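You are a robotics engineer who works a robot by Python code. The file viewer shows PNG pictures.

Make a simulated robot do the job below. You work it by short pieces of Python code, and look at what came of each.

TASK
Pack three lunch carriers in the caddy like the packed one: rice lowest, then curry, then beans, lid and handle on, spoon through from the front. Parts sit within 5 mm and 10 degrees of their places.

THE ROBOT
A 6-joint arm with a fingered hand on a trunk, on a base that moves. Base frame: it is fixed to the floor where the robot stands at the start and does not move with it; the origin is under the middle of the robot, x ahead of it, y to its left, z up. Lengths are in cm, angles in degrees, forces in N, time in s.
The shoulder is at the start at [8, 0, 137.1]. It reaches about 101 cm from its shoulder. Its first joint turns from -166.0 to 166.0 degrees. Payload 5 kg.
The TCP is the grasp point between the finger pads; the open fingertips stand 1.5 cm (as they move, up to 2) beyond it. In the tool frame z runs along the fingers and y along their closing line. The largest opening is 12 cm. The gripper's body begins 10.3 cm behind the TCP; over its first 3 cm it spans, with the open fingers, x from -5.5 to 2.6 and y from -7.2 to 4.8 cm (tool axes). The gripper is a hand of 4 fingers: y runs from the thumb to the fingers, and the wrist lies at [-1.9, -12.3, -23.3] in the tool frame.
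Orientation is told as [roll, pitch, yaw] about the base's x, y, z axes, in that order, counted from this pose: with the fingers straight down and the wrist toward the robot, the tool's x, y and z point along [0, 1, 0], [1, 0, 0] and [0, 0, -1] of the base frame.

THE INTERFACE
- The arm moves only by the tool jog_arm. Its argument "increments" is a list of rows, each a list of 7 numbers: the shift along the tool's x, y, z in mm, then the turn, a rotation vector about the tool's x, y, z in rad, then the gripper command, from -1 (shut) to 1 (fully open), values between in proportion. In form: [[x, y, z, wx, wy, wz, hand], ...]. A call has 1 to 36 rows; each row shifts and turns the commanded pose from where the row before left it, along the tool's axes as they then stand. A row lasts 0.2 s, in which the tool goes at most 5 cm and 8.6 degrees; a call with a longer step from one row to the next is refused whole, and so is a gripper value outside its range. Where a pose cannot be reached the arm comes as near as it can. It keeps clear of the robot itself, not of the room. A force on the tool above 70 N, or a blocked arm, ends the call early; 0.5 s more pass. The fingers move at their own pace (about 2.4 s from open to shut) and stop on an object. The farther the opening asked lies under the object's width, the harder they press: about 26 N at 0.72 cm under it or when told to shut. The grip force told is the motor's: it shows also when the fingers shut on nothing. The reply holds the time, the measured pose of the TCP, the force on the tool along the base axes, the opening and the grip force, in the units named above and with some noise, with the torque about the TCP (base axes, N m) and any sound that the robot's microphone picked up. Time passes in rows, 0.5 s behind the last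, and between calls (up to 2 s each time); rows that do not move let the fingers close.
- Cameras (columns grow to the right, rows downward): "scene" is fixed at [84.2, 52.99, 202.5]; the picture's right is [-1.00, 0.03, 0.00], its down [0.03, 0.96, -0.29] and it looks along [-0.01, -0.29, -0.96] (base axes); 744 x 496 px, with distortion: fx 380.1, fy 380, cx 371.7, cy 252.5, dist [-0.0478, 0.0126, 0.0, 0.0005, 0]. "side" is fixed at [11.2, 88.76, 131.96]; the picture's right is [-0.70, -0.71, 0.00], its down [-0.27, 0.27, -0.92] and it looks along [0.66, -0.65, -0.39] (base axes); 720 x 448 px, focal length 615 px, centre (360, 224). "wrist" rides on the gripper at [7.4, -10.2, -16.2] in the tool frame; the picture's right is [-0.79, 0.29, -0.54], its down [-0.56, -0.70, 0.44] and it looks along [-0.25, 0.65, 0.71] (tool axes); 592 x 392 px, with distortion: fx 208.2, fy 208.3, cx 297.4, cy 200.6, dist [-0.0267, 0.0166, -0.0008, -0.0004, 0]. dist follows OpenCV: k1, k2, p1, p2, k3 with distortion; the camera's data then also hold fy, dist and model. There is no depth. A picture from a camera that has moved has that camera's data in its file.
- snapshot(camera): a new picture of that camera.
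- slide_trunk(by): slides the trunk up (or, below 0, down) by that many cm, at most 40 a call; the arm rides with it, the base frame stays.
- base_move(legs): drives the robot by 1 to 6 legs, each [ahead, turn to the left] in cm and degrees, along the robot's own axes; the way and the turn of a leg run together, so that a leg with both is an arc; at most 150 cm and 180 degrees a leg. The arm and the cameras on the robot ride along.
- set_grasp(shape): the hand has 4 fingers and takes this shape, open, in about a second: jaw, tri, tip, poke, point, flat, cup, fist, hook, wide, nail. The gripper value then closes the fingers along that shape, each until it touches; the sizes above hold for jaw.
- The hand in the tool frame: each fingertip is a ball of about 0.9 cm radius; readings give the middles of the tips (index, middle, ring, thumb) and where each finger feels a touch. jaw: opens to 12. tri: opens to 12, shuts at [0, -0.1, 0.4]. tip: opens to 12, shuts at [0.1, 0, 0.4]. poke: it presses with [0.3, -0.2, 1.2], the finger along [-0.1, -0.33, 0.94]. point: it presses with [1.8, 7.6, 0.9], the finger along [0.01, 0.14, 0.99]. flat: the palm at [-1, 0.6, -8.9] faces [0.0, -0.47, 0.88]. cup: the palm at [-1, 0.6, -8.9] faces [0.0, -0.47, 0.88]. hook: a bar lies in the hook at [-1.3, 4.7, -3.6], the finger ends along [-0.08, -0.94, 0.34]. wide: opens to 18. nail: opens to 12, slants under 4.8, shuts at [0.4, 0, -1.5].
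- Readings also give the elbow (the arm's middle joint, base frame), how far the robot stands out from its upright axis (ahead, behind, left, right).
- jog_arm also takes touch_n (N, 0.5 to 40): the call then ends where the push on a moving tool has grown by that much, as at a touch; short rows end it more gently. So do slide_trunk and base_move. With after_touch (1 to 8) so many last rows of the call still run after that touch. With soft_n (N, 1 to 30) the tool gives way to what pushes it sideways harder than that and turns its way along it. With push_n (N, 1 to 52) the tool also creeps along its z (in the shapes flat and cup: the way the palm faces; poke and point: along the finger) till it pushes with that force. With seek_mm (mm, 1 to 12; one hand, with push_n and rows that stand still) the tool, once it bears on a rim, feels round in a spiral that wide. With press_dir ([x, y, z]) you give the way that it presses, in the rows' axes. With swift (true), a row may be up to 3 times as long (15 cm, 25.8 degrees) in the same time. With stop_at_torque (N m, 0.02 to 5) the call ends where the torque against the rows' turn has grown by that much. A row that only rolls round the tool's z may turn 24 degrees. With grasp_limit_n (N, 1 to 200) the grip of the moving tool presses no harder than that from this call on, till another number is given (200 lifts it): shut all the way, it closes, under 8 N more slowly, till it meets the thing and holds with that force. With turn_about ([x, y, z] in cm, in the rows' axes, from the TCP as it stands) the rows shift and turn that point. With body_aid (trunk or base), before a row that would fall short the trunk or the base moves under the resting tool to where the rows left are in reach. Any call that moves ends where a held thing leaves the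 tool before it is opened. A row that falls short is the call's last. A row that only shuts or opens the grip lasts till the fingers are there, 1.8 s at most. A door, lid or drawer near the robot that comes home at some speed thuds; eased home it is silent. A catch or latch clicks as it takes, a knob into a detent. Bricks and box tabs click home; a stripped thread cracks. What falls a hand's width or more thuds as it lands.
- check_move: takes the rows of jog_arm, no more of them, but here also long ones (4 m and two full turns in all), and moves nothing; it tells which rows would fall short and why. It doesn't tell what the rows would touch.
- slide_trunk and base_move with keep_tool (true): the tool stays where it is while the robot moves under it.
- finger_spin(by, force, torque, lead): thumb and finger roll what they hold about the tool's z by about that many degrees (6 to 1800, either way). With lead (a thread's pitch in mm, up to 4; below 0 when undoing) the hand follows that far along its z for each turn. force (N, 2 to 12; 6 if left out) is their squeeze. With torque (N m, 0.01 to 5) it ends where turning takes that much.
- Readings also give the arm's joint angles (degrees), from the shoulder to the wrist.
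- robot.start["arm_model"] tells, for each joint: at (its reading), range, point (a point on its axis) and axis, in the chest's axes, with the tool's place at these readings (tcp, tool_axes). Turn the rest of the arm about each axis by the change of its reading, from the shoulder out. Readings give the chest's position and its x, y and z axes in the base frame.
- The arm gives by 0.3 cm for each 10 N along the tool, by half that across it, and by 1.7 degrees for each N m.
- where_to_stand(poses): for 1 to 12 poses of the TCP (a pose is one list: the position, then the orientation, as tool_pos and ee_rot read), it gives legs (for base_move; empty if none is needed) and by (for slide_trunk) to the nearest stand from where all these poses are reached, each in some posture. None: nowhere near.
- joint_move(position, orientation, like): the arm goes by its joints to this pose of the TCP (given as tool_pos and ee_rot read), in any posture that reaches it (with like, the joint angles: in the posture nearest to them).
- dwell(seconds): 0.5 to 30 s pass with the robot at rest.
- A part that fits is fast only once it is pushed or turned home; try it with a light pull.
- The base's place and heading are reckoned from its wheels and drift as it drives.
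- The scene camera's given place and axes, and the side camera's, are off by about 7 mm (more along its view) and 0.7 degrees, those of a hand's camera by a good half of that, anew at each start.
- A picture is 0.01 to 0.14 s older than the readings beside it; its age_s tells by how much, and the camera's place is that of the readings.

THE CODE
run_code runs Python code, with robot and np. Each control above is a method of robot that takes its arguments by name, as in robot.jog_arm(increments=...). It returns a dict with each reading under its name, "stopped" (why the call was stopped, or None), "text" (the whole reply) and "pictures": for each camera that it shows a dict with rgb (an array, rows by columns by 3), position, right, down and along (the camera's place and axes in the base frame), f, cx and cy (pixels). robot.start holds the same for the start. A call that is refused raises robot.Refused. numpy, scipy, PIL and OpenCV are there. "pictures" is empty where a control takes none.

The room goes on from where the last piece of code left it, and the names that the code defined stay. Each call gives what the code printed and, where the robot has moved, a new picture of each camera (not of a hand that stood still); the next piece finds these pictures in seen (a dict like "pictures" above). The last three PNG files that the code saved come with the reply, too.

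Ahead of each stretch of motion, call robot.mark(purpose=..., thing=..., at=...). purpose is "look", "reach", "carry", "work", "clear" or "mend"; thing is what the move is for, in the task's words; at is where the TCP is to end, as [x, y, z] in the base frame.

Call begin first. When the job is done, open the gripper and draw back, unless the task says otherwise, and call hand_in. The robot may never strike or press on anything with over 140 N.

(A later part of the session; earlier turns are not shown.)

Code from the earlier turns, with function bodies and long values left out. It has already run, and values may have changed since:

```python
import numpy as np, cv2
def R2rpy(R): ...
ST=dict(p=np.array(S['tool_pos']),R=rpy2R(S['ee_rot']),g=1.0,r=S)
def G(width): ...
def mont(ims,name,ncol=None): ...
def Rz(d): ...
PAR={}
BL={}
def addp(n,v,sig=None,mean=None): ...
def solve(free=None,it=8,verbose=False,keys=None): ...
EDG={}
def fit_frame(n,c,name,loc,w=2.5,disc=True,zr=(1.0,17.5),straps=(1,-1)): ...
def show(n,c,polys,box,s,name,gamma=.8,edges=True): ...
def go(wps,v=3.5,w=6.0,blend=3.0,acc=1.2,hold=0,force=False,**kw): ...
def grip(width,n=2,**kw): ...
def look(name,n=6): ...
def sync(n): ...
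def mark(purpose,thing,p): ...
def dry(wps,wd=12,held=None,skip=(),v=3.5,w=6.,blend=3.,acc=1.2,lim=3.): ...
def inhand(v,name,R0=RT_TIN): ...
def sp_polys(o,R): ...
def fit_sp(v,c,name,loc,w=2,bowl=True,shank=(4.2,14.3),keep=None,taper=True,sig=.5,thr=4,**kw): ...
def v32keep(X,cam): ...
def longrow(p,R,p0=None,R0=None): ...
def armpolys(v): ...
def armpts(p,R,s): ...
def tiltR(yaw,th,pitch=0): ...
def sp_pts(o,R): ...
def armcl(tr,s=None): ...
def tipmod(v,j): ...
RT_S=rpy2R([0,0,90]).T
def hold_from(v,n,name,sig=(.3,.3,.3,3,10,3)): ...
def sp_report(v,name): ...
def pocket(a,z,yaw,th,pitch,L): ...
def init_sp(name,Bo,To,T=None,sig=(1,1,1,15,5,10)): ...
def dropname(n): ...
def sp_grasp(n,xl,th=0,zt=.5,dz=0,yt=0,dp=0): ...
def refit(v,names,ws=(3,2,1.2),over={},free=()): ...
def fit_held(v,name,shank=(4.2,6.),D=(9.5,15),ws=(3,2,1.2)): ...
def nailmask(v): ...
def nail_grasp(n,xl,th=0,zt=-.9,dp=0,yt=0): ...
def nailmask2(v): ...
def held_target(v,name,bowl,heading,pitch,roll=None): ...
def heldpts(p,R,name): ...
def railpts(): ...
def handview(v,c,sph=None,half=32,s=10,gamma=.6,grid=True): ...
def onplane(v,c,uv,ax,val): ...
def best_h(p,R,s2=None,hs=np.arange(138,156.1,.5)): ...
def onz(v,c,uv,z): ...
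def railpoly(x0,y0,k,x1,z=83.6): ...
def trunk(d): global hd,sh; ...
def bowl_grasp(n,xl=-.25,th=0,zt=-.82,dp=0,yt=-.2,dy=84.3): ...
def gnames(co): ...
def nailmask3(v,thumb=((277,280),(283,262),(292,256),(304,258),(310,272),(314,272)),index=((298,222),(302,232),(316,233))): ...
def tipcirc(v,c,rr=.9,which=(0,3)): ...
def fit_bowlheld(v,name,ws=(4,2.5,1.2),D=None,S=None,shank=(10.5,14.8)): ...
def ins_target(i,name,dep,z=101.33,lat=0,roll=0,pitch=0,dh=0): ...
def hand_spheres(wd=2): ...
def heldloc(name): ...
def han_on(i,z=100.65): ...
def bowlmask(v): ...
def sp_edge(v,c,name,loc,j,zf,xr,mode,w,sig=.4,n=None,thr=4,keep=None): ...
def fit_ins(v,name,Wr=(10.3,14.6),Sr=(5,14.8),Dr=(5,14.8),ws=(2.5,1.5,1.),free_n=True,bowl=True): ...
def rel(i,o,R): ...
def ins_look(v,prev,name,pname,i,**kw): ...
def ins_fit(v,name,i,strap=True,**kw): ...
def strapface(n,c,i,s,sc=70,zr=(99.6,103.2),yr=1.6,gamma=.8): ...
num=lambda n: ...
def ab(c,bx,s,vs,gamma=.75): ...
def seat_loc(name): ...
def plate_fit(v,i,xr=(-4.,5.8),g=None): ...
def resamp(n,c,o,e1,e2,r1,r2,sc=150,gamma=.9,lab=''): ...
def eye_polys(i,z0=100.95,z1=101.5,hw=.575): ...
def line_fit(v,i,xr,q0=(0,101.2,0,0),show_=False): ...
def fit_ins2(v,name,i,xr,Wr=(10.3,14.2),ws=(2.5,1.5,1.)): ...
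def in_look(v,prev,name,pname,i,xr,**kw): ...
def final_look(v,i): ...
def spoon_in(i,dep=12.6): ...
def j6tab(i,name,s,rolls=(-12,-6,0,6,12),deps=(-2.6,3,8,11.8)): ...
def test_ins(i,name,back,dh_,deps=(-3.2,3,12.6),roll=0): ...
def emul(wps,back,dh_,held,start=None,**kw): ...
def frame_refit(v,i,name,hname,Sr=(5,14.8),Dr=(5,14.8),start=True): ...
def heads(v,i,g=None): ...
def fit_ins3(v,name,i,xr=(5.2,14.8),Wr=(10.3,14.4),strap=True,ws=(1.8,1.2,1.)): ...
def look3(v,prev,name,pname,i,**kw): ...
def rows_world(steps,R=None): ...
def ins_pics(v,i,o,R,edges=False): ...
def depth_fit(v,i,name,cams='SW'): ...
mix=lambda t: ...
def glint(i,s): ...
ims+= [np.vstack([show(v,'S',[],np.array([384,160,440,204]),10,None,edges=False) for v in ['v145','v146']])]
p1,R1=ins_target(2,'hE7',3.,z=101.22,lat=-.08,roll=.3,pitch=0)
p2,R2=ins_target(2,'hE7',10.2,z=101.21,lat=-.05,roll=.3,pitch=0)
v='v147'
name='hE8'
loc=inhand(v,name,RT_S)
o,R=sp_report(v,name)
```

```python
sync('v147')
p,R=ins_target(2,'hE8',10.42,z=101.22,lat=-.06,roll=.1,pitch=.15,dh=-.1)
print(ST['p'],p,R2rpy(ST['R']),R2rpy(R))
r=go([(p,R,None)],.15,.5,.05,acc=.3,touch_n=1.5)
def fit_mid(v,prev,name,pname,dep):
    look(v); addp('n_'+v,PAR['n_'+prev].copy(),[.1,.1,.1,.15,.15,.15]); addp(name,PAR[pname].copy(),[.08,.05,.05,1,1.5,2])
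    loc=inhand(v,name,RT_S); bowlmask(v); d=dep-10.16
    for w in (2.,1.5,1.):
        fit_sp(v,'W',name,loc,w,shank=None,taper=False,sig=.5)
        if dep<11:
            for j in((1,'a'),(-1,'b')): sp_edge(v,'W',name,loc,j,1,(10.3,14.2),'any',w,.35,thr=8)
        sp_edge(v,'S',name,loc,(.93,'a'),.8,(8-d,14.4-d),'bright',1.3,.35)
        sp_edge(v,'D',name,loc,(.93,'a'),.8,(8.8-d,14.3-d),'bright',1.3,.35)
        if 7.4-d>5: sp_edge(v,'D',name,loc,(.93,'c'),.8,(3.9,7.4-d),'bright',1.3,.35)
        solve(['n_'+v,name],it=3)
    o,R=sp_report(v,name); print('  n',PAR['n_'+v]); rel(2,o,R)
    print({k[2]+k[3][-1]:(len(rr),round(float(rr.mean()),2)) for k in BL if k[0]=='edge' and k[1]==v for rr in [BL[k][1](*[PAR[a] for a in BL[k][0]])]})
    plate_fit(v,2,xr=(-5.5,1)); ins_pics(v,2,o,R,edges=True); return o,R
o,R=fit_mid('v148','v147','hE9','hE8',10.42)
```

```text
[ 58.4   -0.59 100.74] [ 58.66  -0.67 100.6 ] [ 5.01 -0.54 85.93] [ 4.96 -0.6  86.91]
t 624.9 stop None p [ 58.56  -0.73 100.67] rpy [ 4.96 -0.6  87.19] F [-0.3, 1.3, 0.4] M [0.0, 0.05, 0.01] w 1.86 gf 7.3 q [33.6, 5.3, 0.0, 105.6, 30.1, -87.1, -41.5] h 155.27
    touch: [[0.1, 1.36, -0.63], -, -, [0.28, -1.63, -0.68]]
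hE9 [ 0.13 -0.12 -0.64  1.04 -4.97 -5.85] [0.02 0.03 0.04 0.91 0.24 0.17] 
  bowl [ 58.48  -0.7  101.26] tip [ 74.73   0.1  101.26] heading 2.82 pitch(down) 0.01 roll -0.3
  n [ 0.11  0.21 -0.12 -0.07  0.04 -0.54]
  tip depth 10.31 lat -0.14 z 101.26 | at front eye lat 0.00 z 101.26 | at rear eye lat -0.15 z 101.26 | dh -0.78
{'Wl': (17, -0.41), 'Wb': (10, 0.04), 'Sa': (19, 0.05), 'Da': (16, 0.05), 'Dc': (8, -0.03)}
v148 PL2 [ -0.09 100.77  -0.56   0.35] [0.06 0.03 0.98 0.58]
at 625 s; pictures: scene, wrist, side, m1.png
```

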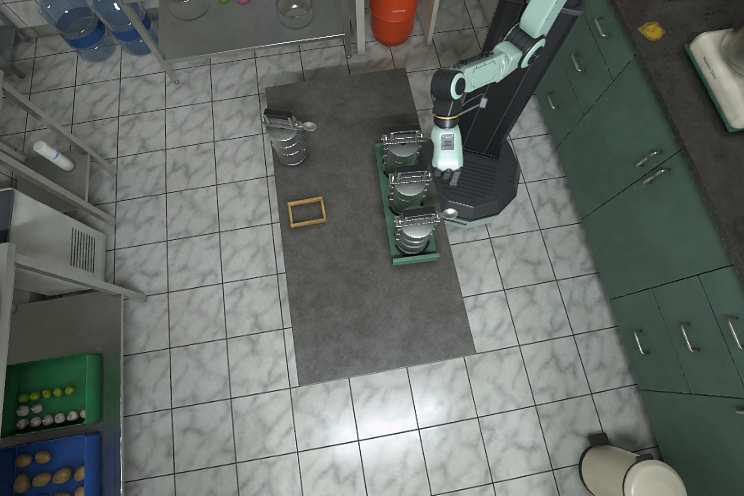

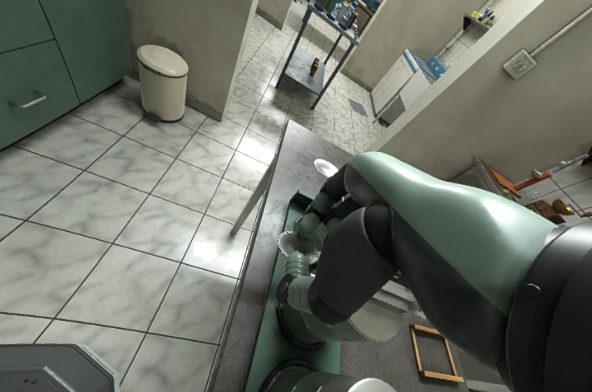

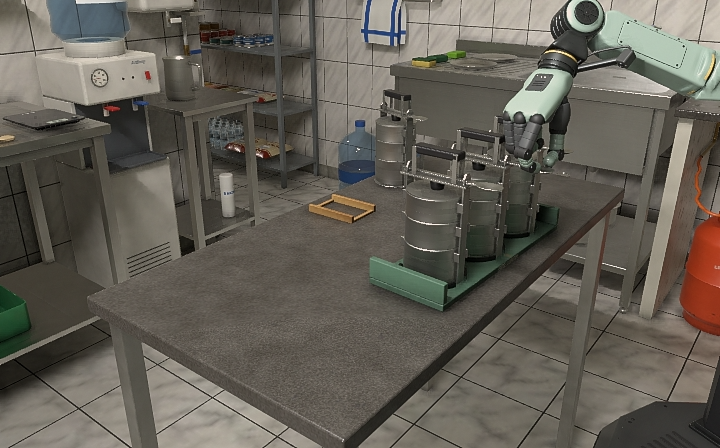

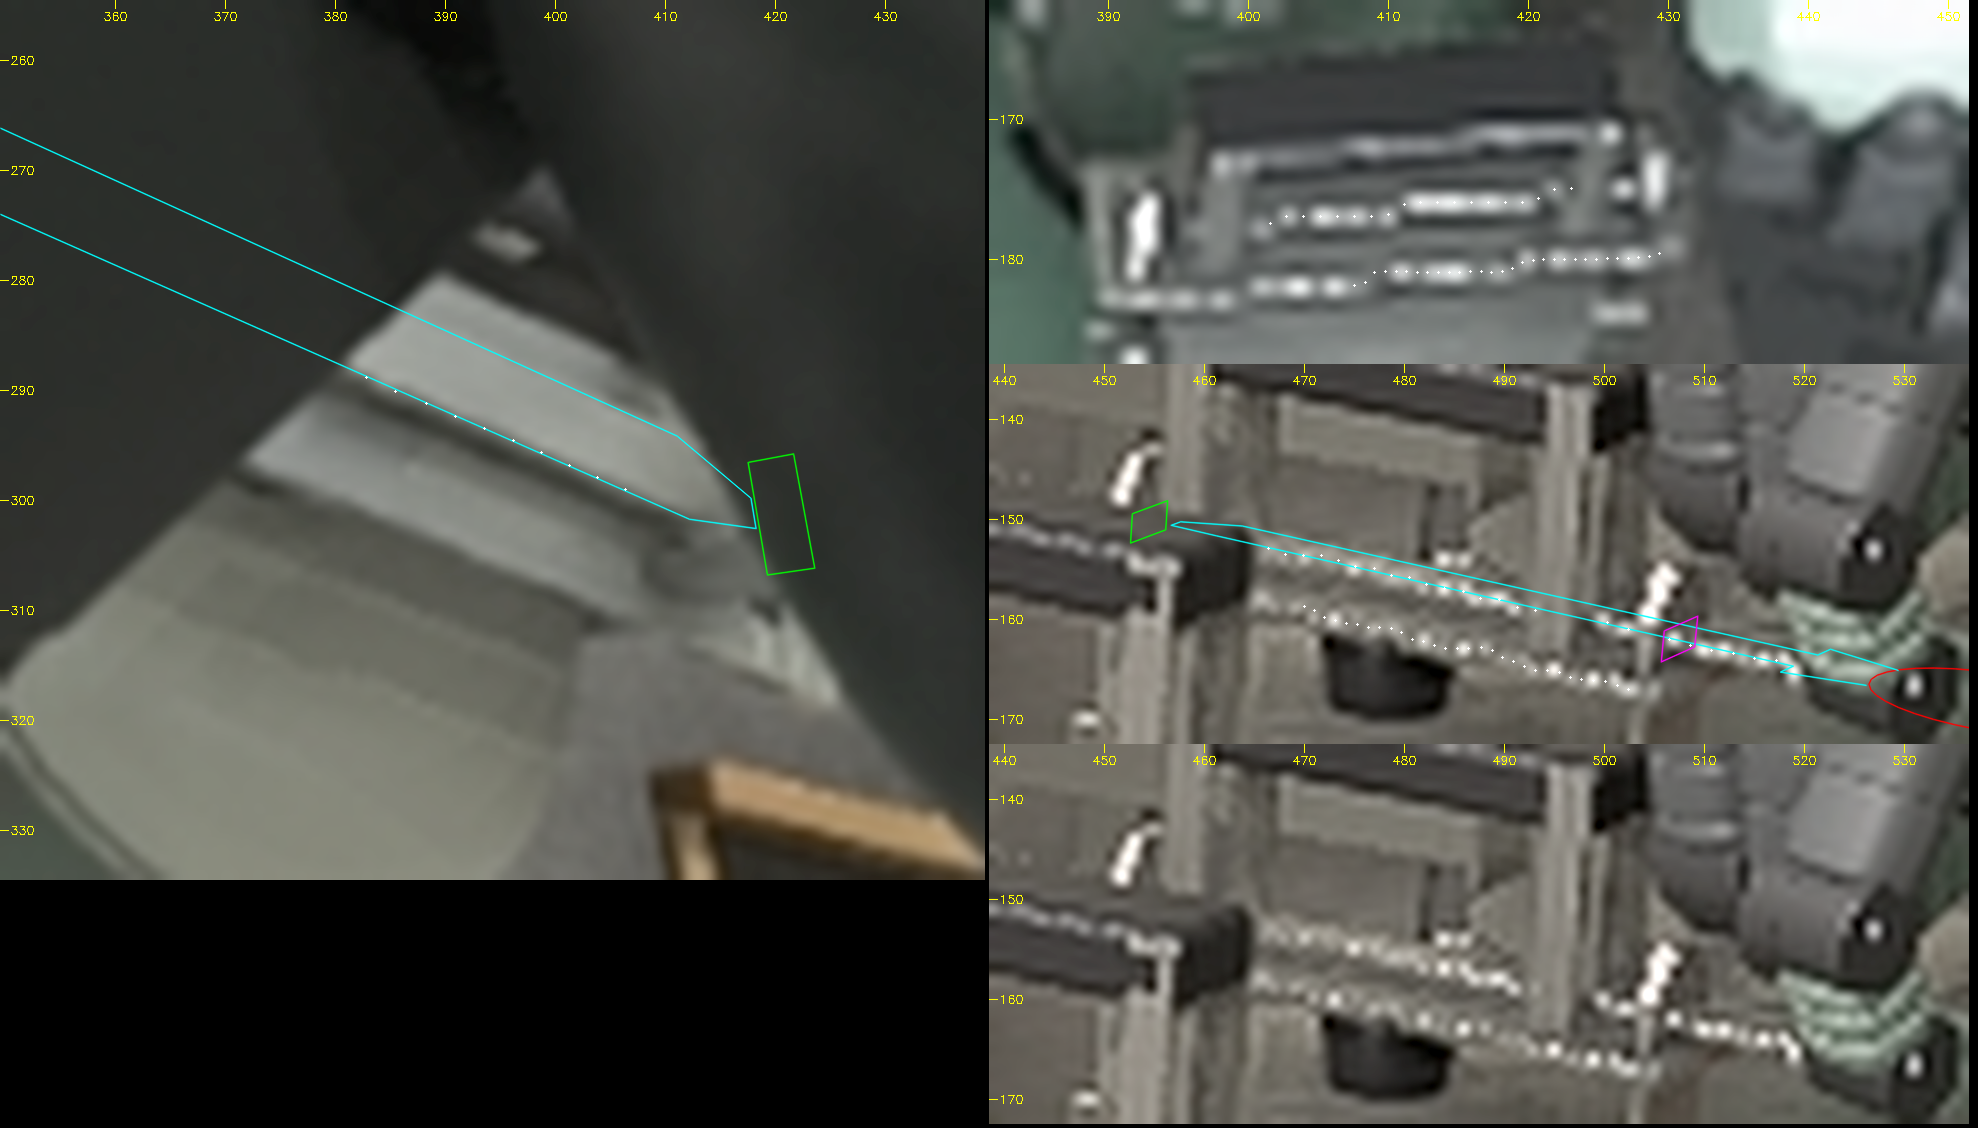

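```python
sync('v148')
p,R=ins_target(2,'hE9',11.8,z=101.23,lat=-.13,roll=-.3,pitch=.03,dh=-.5)
print(ST['p'],p,R2rpy(ST['R']),R2rpy(R))
r=go([(p,R,None)],.18,.6,.05,acc=.3,touch_n=1.5)
o,R=fit_mid('v149','v148','hF5','hE9',11.75)
```

```text
[ 58.56  -0.58 100.61] [ 60.05  -0.56 100.59] [ 5.   -0.53 86.93] [ 5.02 -0.48 87.21]
t 627.2 stop None p [ 60.05  -0.68 100.59] rpy [ 5.01 -0.55 87.66] F [-0.8, -0.6, 0.5] M [0.02, -0.05, 0.05] w 1.86 gf 8.1 q [35.0, 7.2, 0.0, 103.1, 30.9, -87.5, -43.5] h 155.27
    touch: [[0.13, 1.34, -0.64], -, -, [0.43, -1.61, -0.8]]
hF5 [ 0.14 -0.1  -0.64  1.27 -5.86 -5.62] [0.02 0.03 0.04 0.92 0.36 0.49] 
  bowl [ 60.07  -0.73 101.15] tip [ 76.31   0.19 101.39] heading 3.24 pitch(down) -0.84 roll -0.5
  n [ 0.11  0.17 -0.1  -0.07  0.02 -0.54]
  tip depth 11.90 lat -0.15 z 101.39 | at front eye lat -0.07 z 101.22 | at rear eye lat -0.14 z 101.37 | dh -0.36
{'Wl': (16, -0.34), 'Sa': (19, 0.08), 'Da': (16, 0.06), 'Dc': (4, 0.1)}
v149 PL2 [ -0.09 100.77  -0.59   0.28] [0.06 0.03 0.98 0.58]
at 627 s; pictures: scene, wrist, side, m1.png
```

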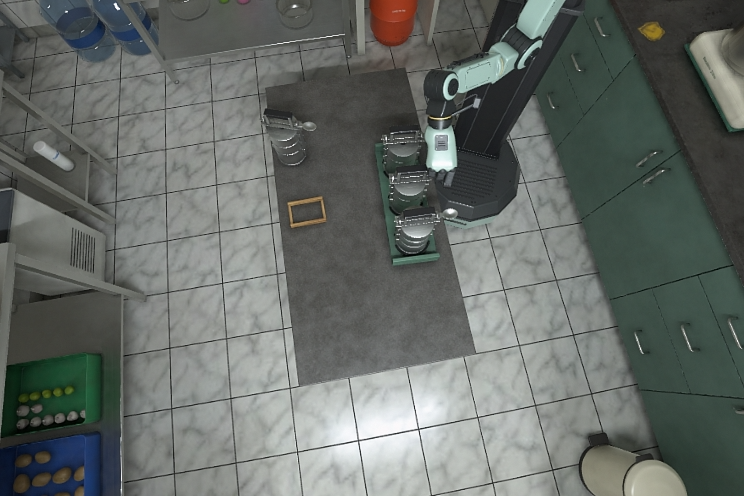

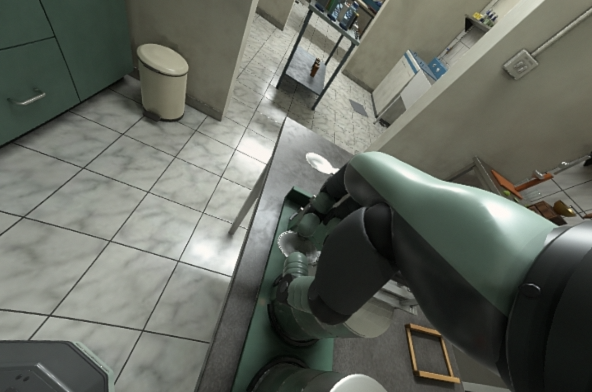

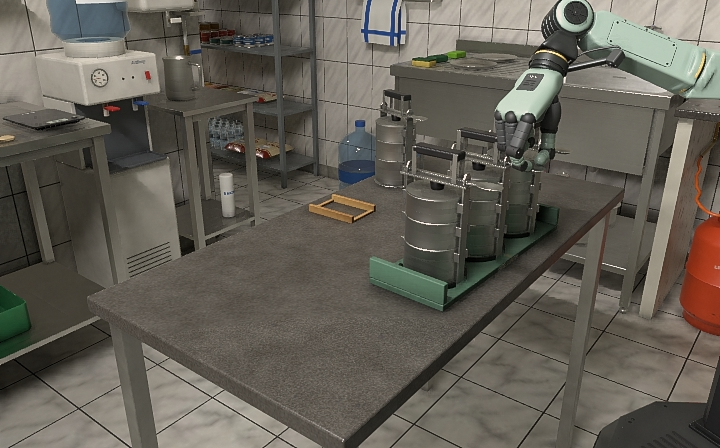

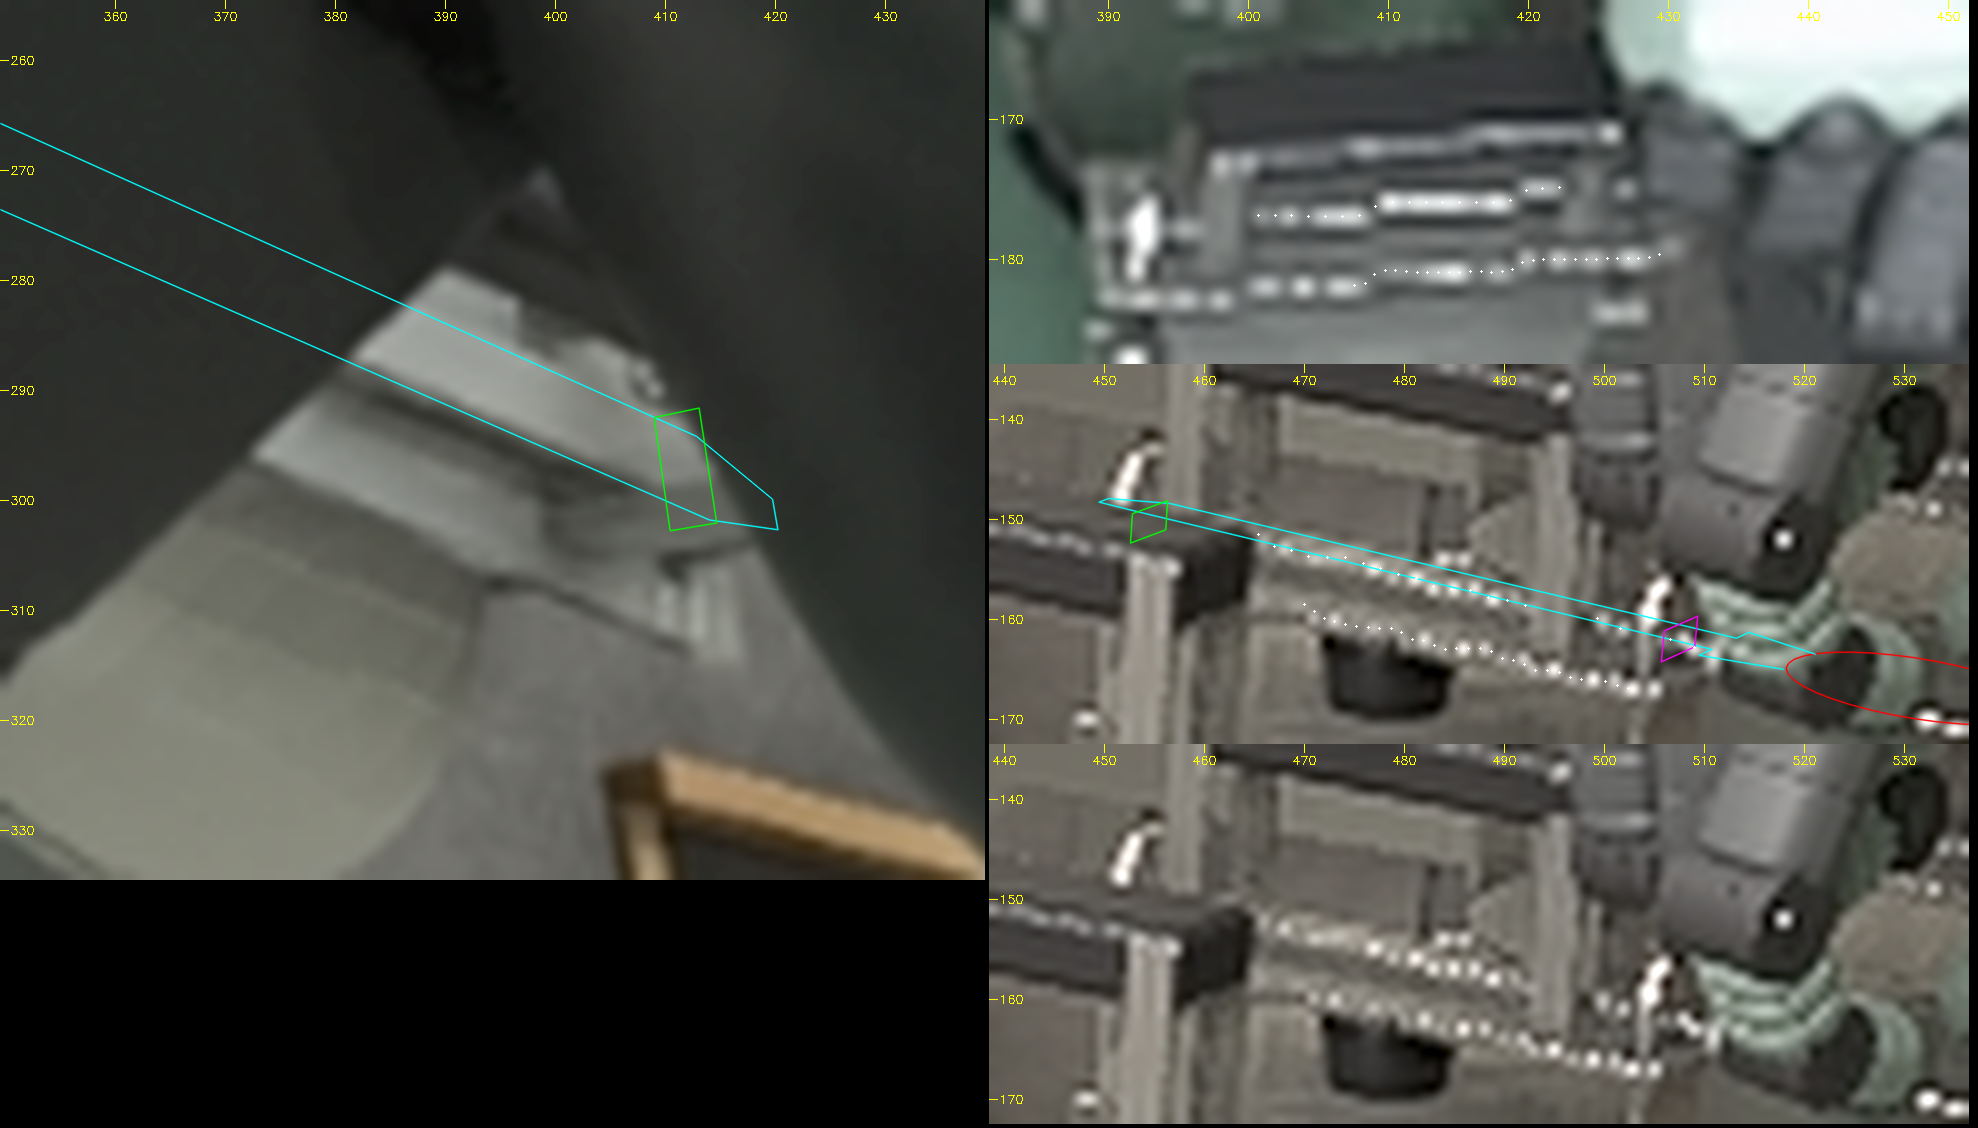

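```python
sync('v149')
PAR['hTmp']=PAR['hF5'].copy(); PAR['hTmp'][4]=-5.2+6
p,R=ins_target(2,'hTmp',12.7,z=101.17,lat=-.08,roll=-.5,pitch=0,dh=-.2)
print(ST['p'],p,R2rpy(ST['R']),R2rpy(R))
mark('work','spoon 3',p)
r=go([(p,R,None)],.16,1.0,.05,acc=.3,touch_n=2.)
v='v150'; look(v,n=6); addp('n_'+v,PAR['n_v149'].copy(),[.05]*3+[.1]*3); addp('hF6',PAR['hTmp'].copy(),[.08,.05,.05,1,1.5,2])
loc=inhand(v,'hF6',RT_S); bowlmask(v)
for w in (2.,1.5,1.):
    fit_sp(v,'W','hF6',loc,w,shank=None,taper=False,sig=.5)
    sp_edge(v,'S','hF6',loc,(.93,'a'),.8,(5.6,11.9),'bright',1.3,.35); sp_edge(v,'D','hF6',loc,(.93,'a'),.8,(6.5,11.8),'bright',1.3,.35)
    solve(['n_'+v,'hF6'],it=3)
o,R=sp_report(v,'hF6'); rel(2,o,R); plate_fit(v,2,xr=(-5.5,1))
polys=sp_polys(o,R)
a=show(v,'S',polys,np.array([380,162,455,190]),13,None,edges=False); b=show(v,'S',[],np.array([380,162,455,190]),13,None,edges=False)
c=show(v,'D',polys,np.array([440,124,550,180]),8,None,edges=False); d=show(v,'D',[],np.array([440,124,550,180]),8,None,edges=False)
mont([np.vstack([a,b]),np.vstack([c,d])],'m1.png')
```

```text
[ 60.16  -0.63 100.5 ] [ 61.02  -0.55 100.53] [ 5.03 -0.55 87.57] [-0.79 -0.81 87.79]
t 628.9 stop None p [ 60.96  -0.6  100.57] rpy [-0.7  -0.96 88.13] F [-0.9, 0.6, -0.2] M [0.0, 0.01, 0.05] w 1.86 gf 7.7 q [33.9, 5.8, 0.0, 105.1, 27.7, -84.3, -45.7] h 155.28
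    touch: [[0.09, 1.28, -0.61], -, [-4.69, 1.73, -4.32], [0.17, -1.53, -0.65]]
hF6 [ 0.18 -0.12 -0.65  1.41 -0.44 -5.03] [0.02 0.03 0.04 0.87 0.36 0.39] 
  bowl [ 60.81  -0.63 101.18] tip [ 77.06   0.21 101.49] heading 2.94 pitch(down) -1.08 roll -0.4
  tip depth 12.64 lat -0.17 z 101.49 | at front eye lat -0.03 z 101.25 | at rear eye lat -0.15 z 101.46 | dh -0.66
v150 PL2 [ -0.11 100.83   0.8   -0.75] [0.05 0.03 0.97 0.57]
at 629 s; pictures: scene, wrist, side, m1.png
```

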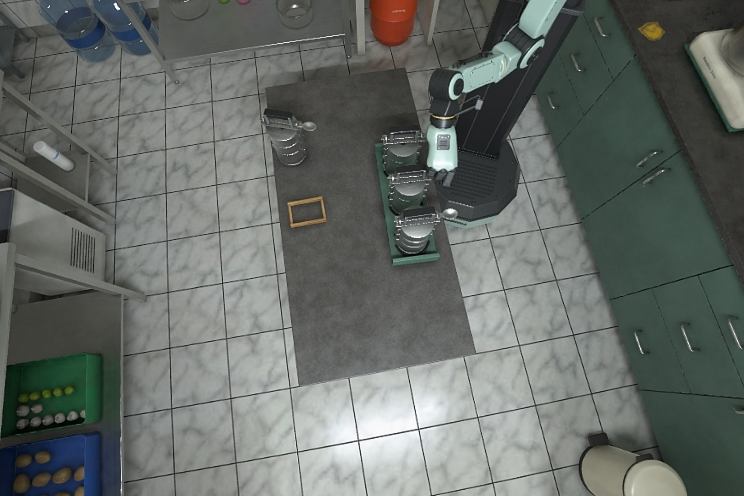

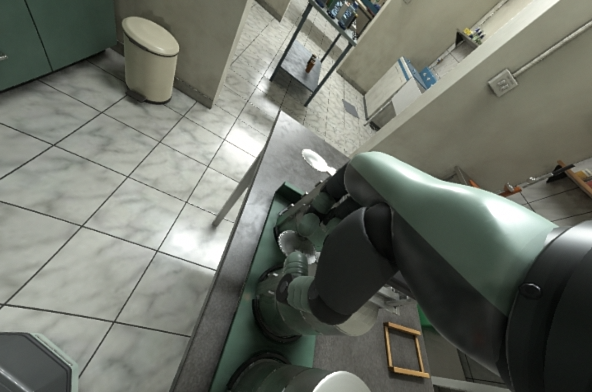

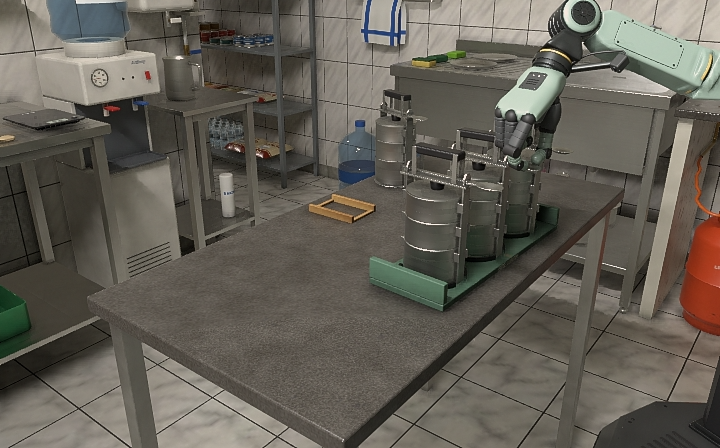

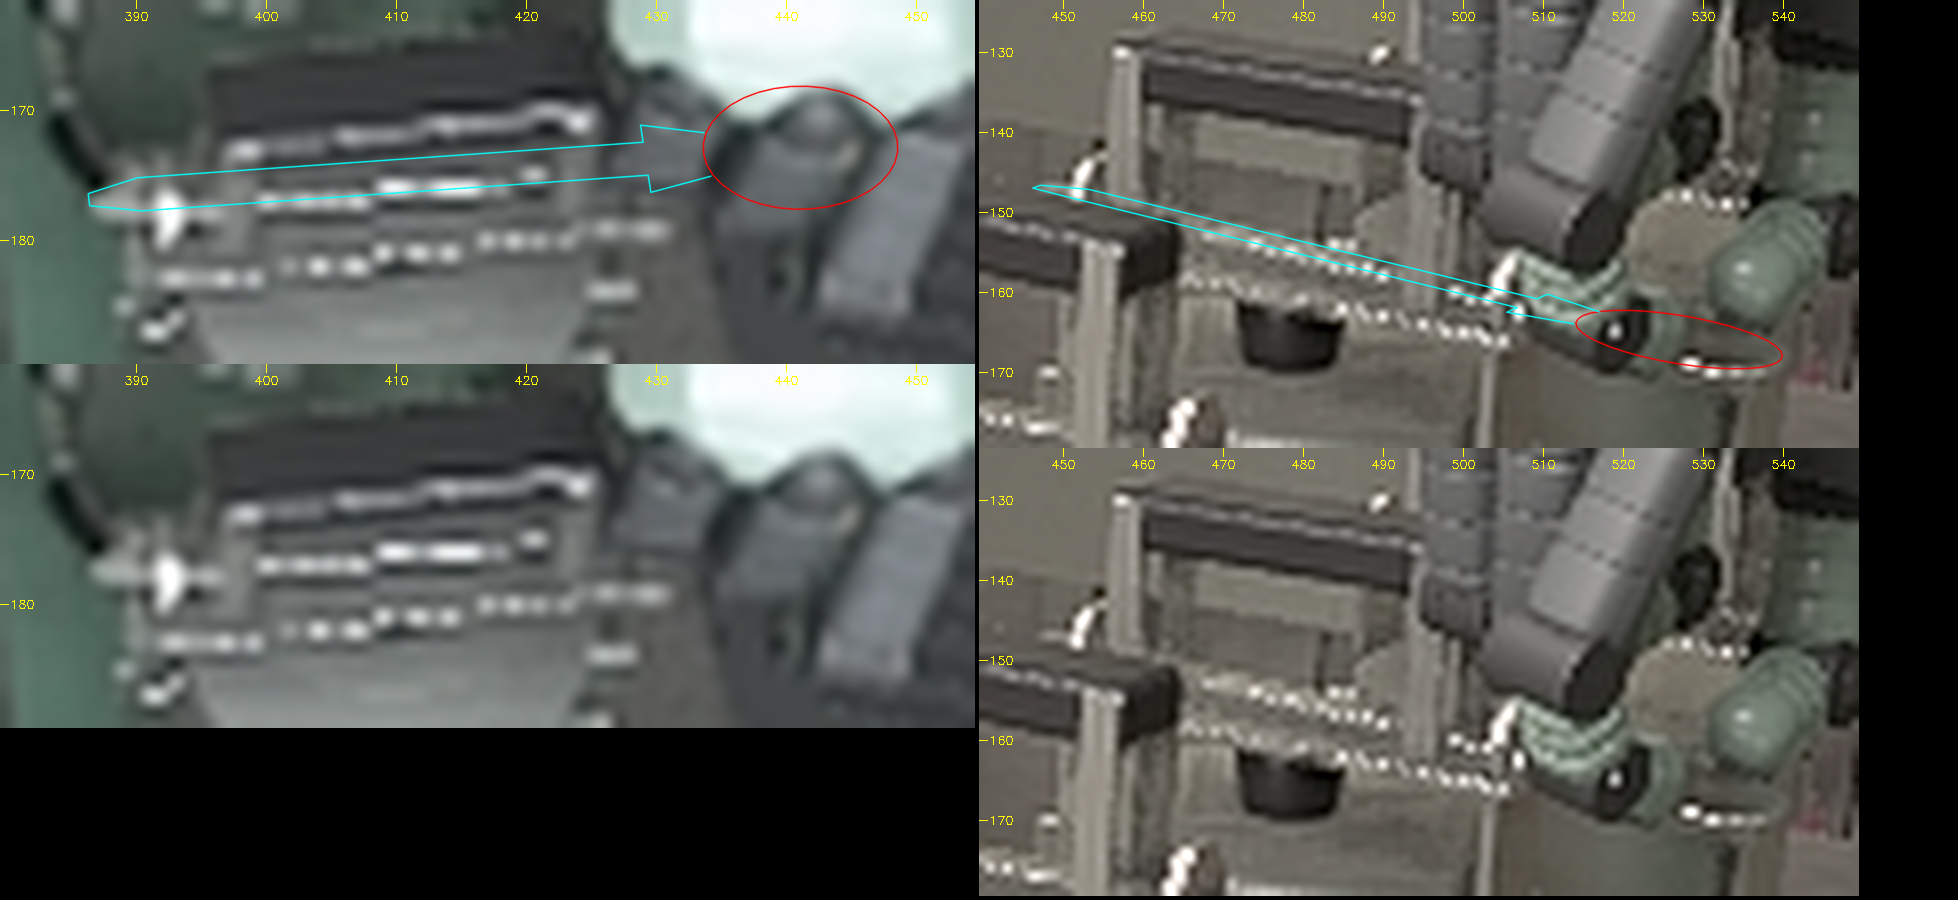

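```python
sync('v150')
ux=Rz(PAR['G2'][2])[:,0]; pend=ST['p']-6*ux+[0,0,11.]
mark('clear','spoon 3',pend)
r=grip(3.6,2)
print(r['text'])
```

```text
t 630.5 stop None p [ 60.95  -0.6  100.56] rpy [-0.67 -1.06 88.15] F [-1.1, -0.2, 1.4] M [0.05, -0.08, -0.02] w 3.6 gf 0.1 q [33.9, 5.8, 0.0, 105.2, 27.6, -84.2, -45.7] h 155.27
    mean force: [-1.05, 0.15, 0.21] | touch: [-, -, [-4.56, 1.99, -4.15], -]
   tips [[0.34, 2.72, -1.57], [-1.12, -0.46, -5.69], [-3.3, -0.84, -5.97], [0.23, -2.97, -1.63]]
time: 630.5
tool_pos: [60.72, -1.45, 100.66]
ee_rot: [-0.7, -1.1, 86.8]
ft_force: [-1.1, -0.2, 1.4]
mean force: [-1.05, 0.15, 0.21]
moment: [0.05, -0.08, -0.02]
gripper_width: 3.6
gripper_force: 0.1
shape: nail
fingertips: [[0.34, 2.72, -1.57], [-1.12, -0.46, -5.69], [-3.3, -0.84, -5.97], [0.23, -2.97, -1.63]]
touch: [-, -, [-4.56, 1.99, -4.15], -]
joint angles: [33.9, 5.8, 0.0, 105.2, 27.6, -84.2, -45.7]
elbow: [35.74, -34.58, 115.38]
joints allow a turn about the tool's z of: [130.0, -60.0]
trunk travel left (down, up): [-83.2, 0.8]
robot x, y, heading: [26.66, -46.96, 71.4]
stands out: [61.2, 29.6, 33.8, 33.8]
chest position: [26.71, -46.66, 155.27]
chest axes: [[0.32, 0.9474, 0.0], [-0.9474, 0.32, 0.0], [0.0, 0.0, 1.0]]
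at 631 s; pictures: scene, wrist, side
```

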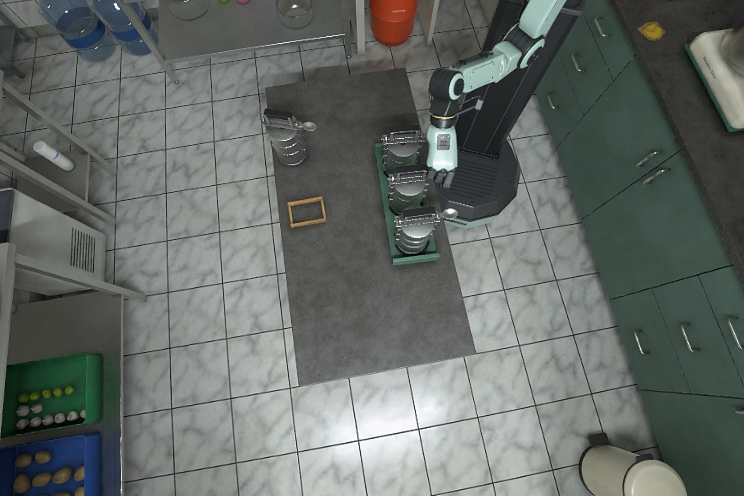

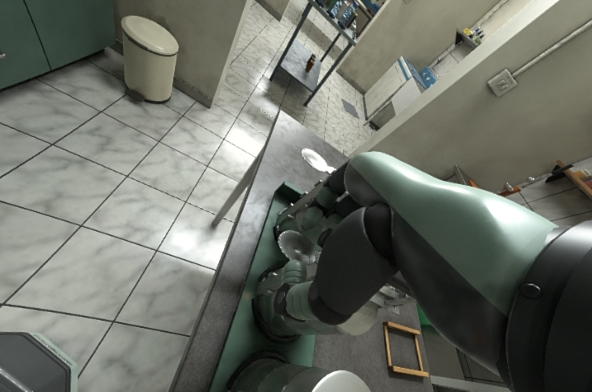

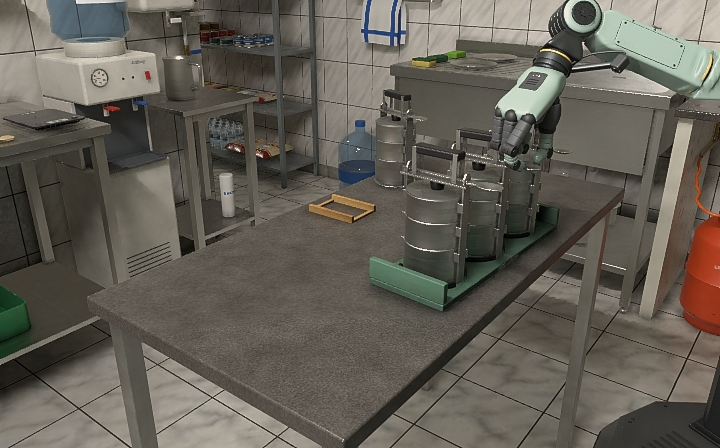

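```python
p0,R0=ST['p'].copy(),ST['R'].copy()
WP=[(p0-.5*ux+[0,0,.2],R0,G(3.6)),(p0-1.3*ux+[0,0,1.8],R0,G(3.6)),(p0-2.5*ux+[0,0,4.5],R0,G(4.5)),(pend,R0,1.)]
tr=dry(WP,wd=3.6,v=2.,blend=.6,acc=.35); armcl(tr)
r=go(WP,2.,6.,.6,acc=.35,hold=2)
v='v151'; look(v,n=4); addp('n_'+v,PAR['n_v149'].copy(),[.1]*6)
for i in (1,2,3): depth_fit(v,i,f'Z{i}f','S'); plate_fit(v,i,xr=(-5.5,1) if i<3 else (-4,6))
a=show(v,'S',[],np.array([368,120,464,270]),7,None,edges=False); b=show(v,'D',[],np.array([365,105,580,315]),4.6 if False else 4,None,edges=False)
mont([a,b],'m1.png')
```

```text
rows 13 j6 max 100 (row 12) reach max 51.6 al min 10 | {('mid', 'G2'): (2.5, 0), ('ring', 'G2'): (1.7, 0), ('tip', 'h2'): (2.7, 0), ('mid', 'h2'): (2.8, 0), ('ring', 'h2'): (0.5, 0)}
   every row is in reach
   arm over handles 13.7 (row 0) d 41.9..51.6 j6 100
t 634.0 stop None p [ 54.96  -0.92 111.5 ] rpy [-0.62 -1.04 88.24] F [-0.2, 0.3, -0.3] M [0.02, -0.01, 0.0] w 11.03 gf 0.1 q [28.2, 6.2, 0.0, 124.8, 25.2, -100.2, -32.3] h 155.27
    mean force: [-0.16, -0.29, -0.1]
Z1f [ 61.93 -13.97 101.1   -0.84   0.06   3.48] [0.06 0.05 0.06 1.95 0.4  0.59]
  tip depth 12.51 lat 0.03 z 101.08 | at front eye lat 0.01 z 101.10 | at rear eye lat 0.03 z 101.08 | dh 0.08
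v151 PL1 [ -0.17 100.75  -0.64   0.19] [0.06 0.03 1.03 0.58]
Z2f [ 60.85  -0.8  101.11  -2.64   0.07   3.71] [0.05 0.05 0.06 2.24 0.4  0.59]
  tip depth 12.67 lat -0.13 z 101.09 | at front eye lat -0.16 z 101.10 | at rear eye lat -0.14 z 101.09 | dh 0.11
v151 PL2 [ -0.16 100.77   0.39   0.43] [0.05 0.03 0.95 0.57]
Z3f [ 59.64  12.35 101.1   -3.12   0.05   5.67] [0.05 0.04 0.06 2.53 0.4  0.59]
  tip depth 12.55 lat 0.07 z 101.09 | at front eye lat 0.06 z 101.10 | at rear eye lat 0.06 z 101.09 | dh 0.05
v151 PL3 [  0.02 100.74  -0.5   -0.14] [0.03 0.02 0.6  0.39]
at 634 s; pictures: scene, wrist, side, m1.png
```

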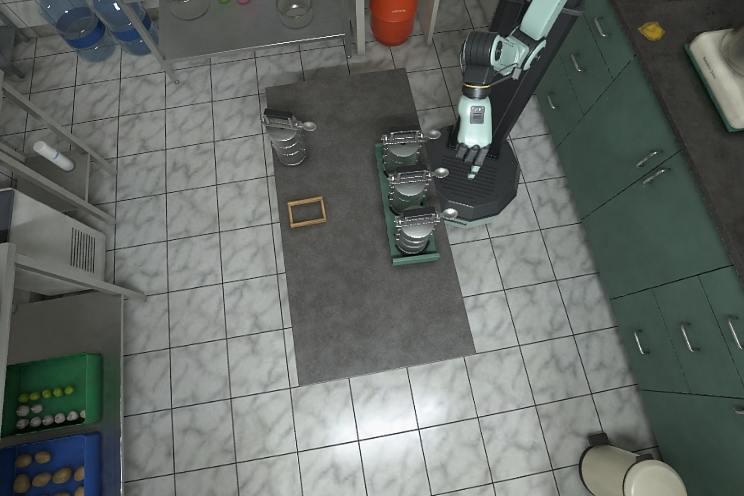

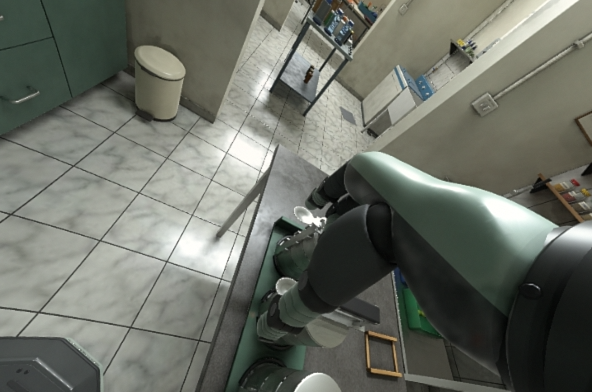

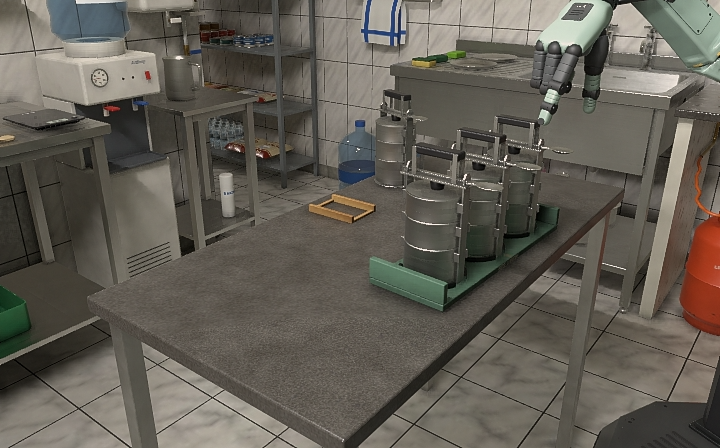

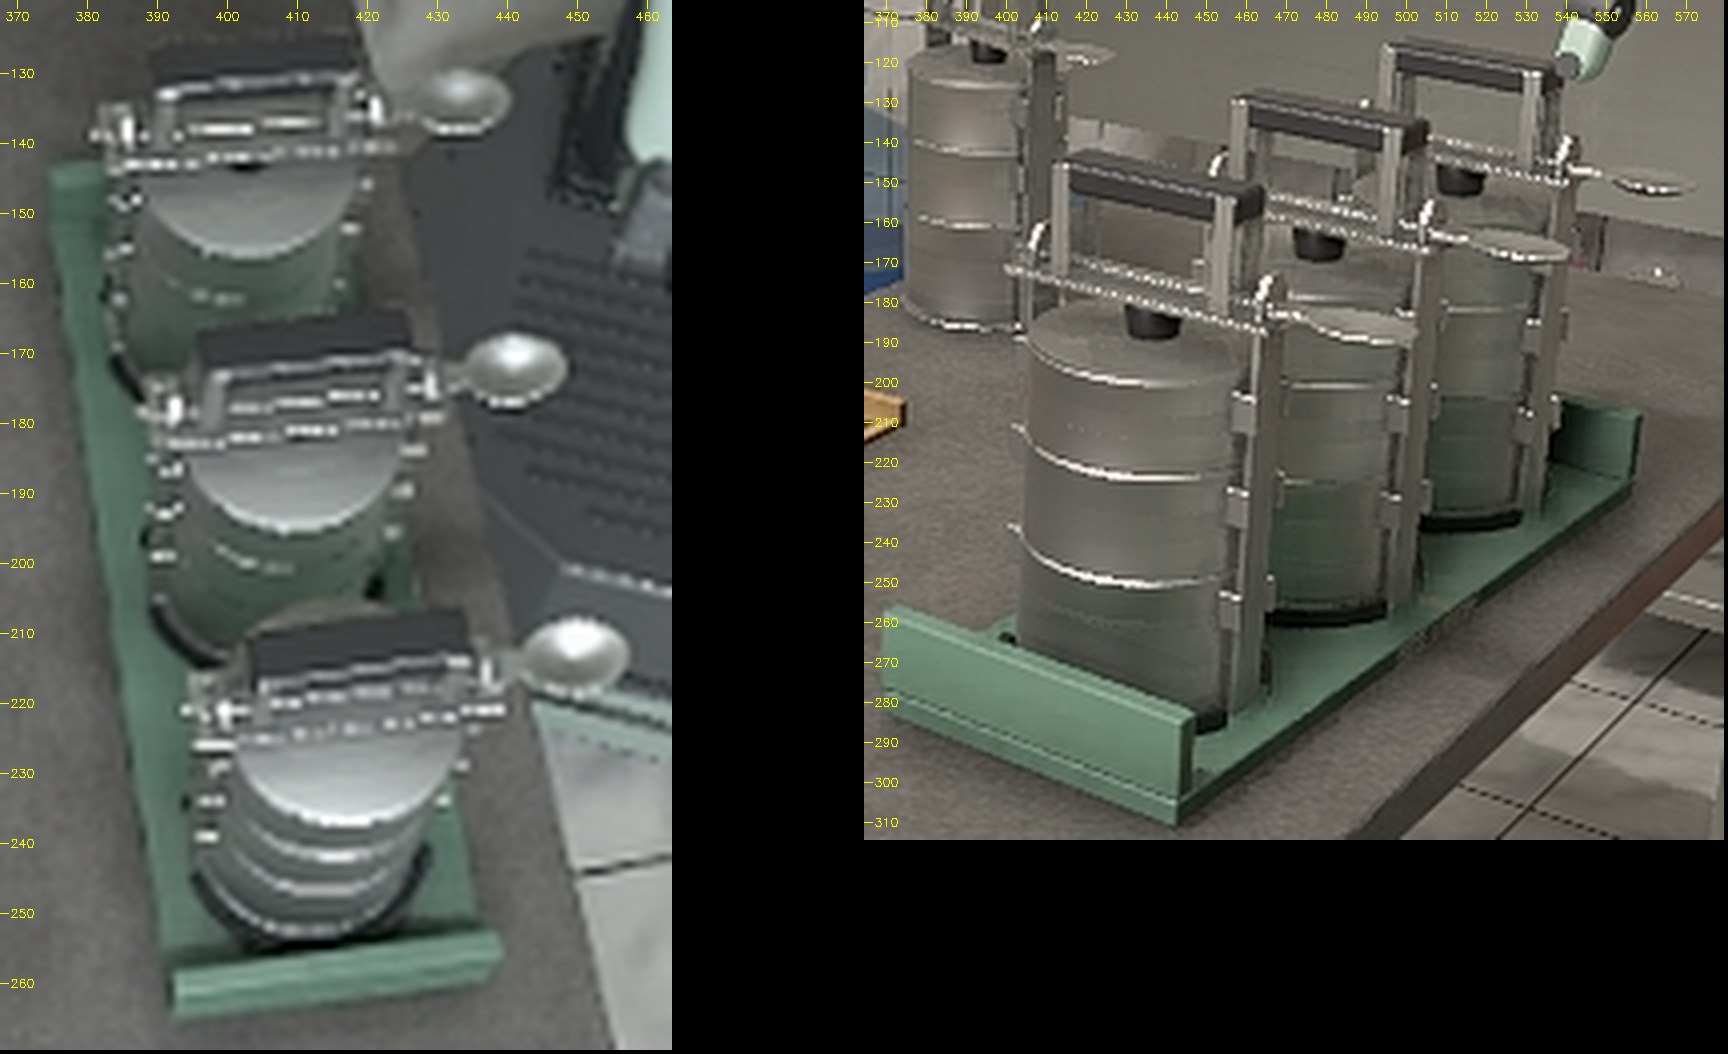

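```python
print('CAD',PAR['CAD'],[PAR[f'G{i}'] for i in (1,2,3)])
s0=robot.start['pictures']; 
A=s0['scene']['rgb']; B=robot.snapshot(camera='scene')['pictures']['scene']['rgb']
up=lambda im,b,k:cv2.resize(np.ascontiguousarray(im[b[1]:b[3],b[0]:b[2]]).astype(np.uint8),None,fx=k,fy=k,interpolation=cv2.INTER_CUBIC)
b=(250,60,490,395)
D_=np.clip(np.abs(A.astype(float)-B.astype(float))*3,0,255)
mont([up(A,b,2.7),up(B,b,2.7),up(D_,b,2.7)],'m1.png')
A=s0['side']['rgb']; B=robot.snapshot(camera='side')['pictures']['side']['rgb']
D_=np.clip(np.abs(A.astype(float)-B.astype(float))*3,0,255)
mont([A.astype(np.uint8),D_.astype(np.uint8)],'m2.png')
```

```text
CAD [70.08 -0.21  5.07 13.5   5.69 83.58] [array([ 71.2 , -13.43,   3.4 ]), array([69.94, -0.07,  3.6 ]), array([68.85, 13.21,  5.62])]
at 634 s; pictures: m1.png, m2.png
```

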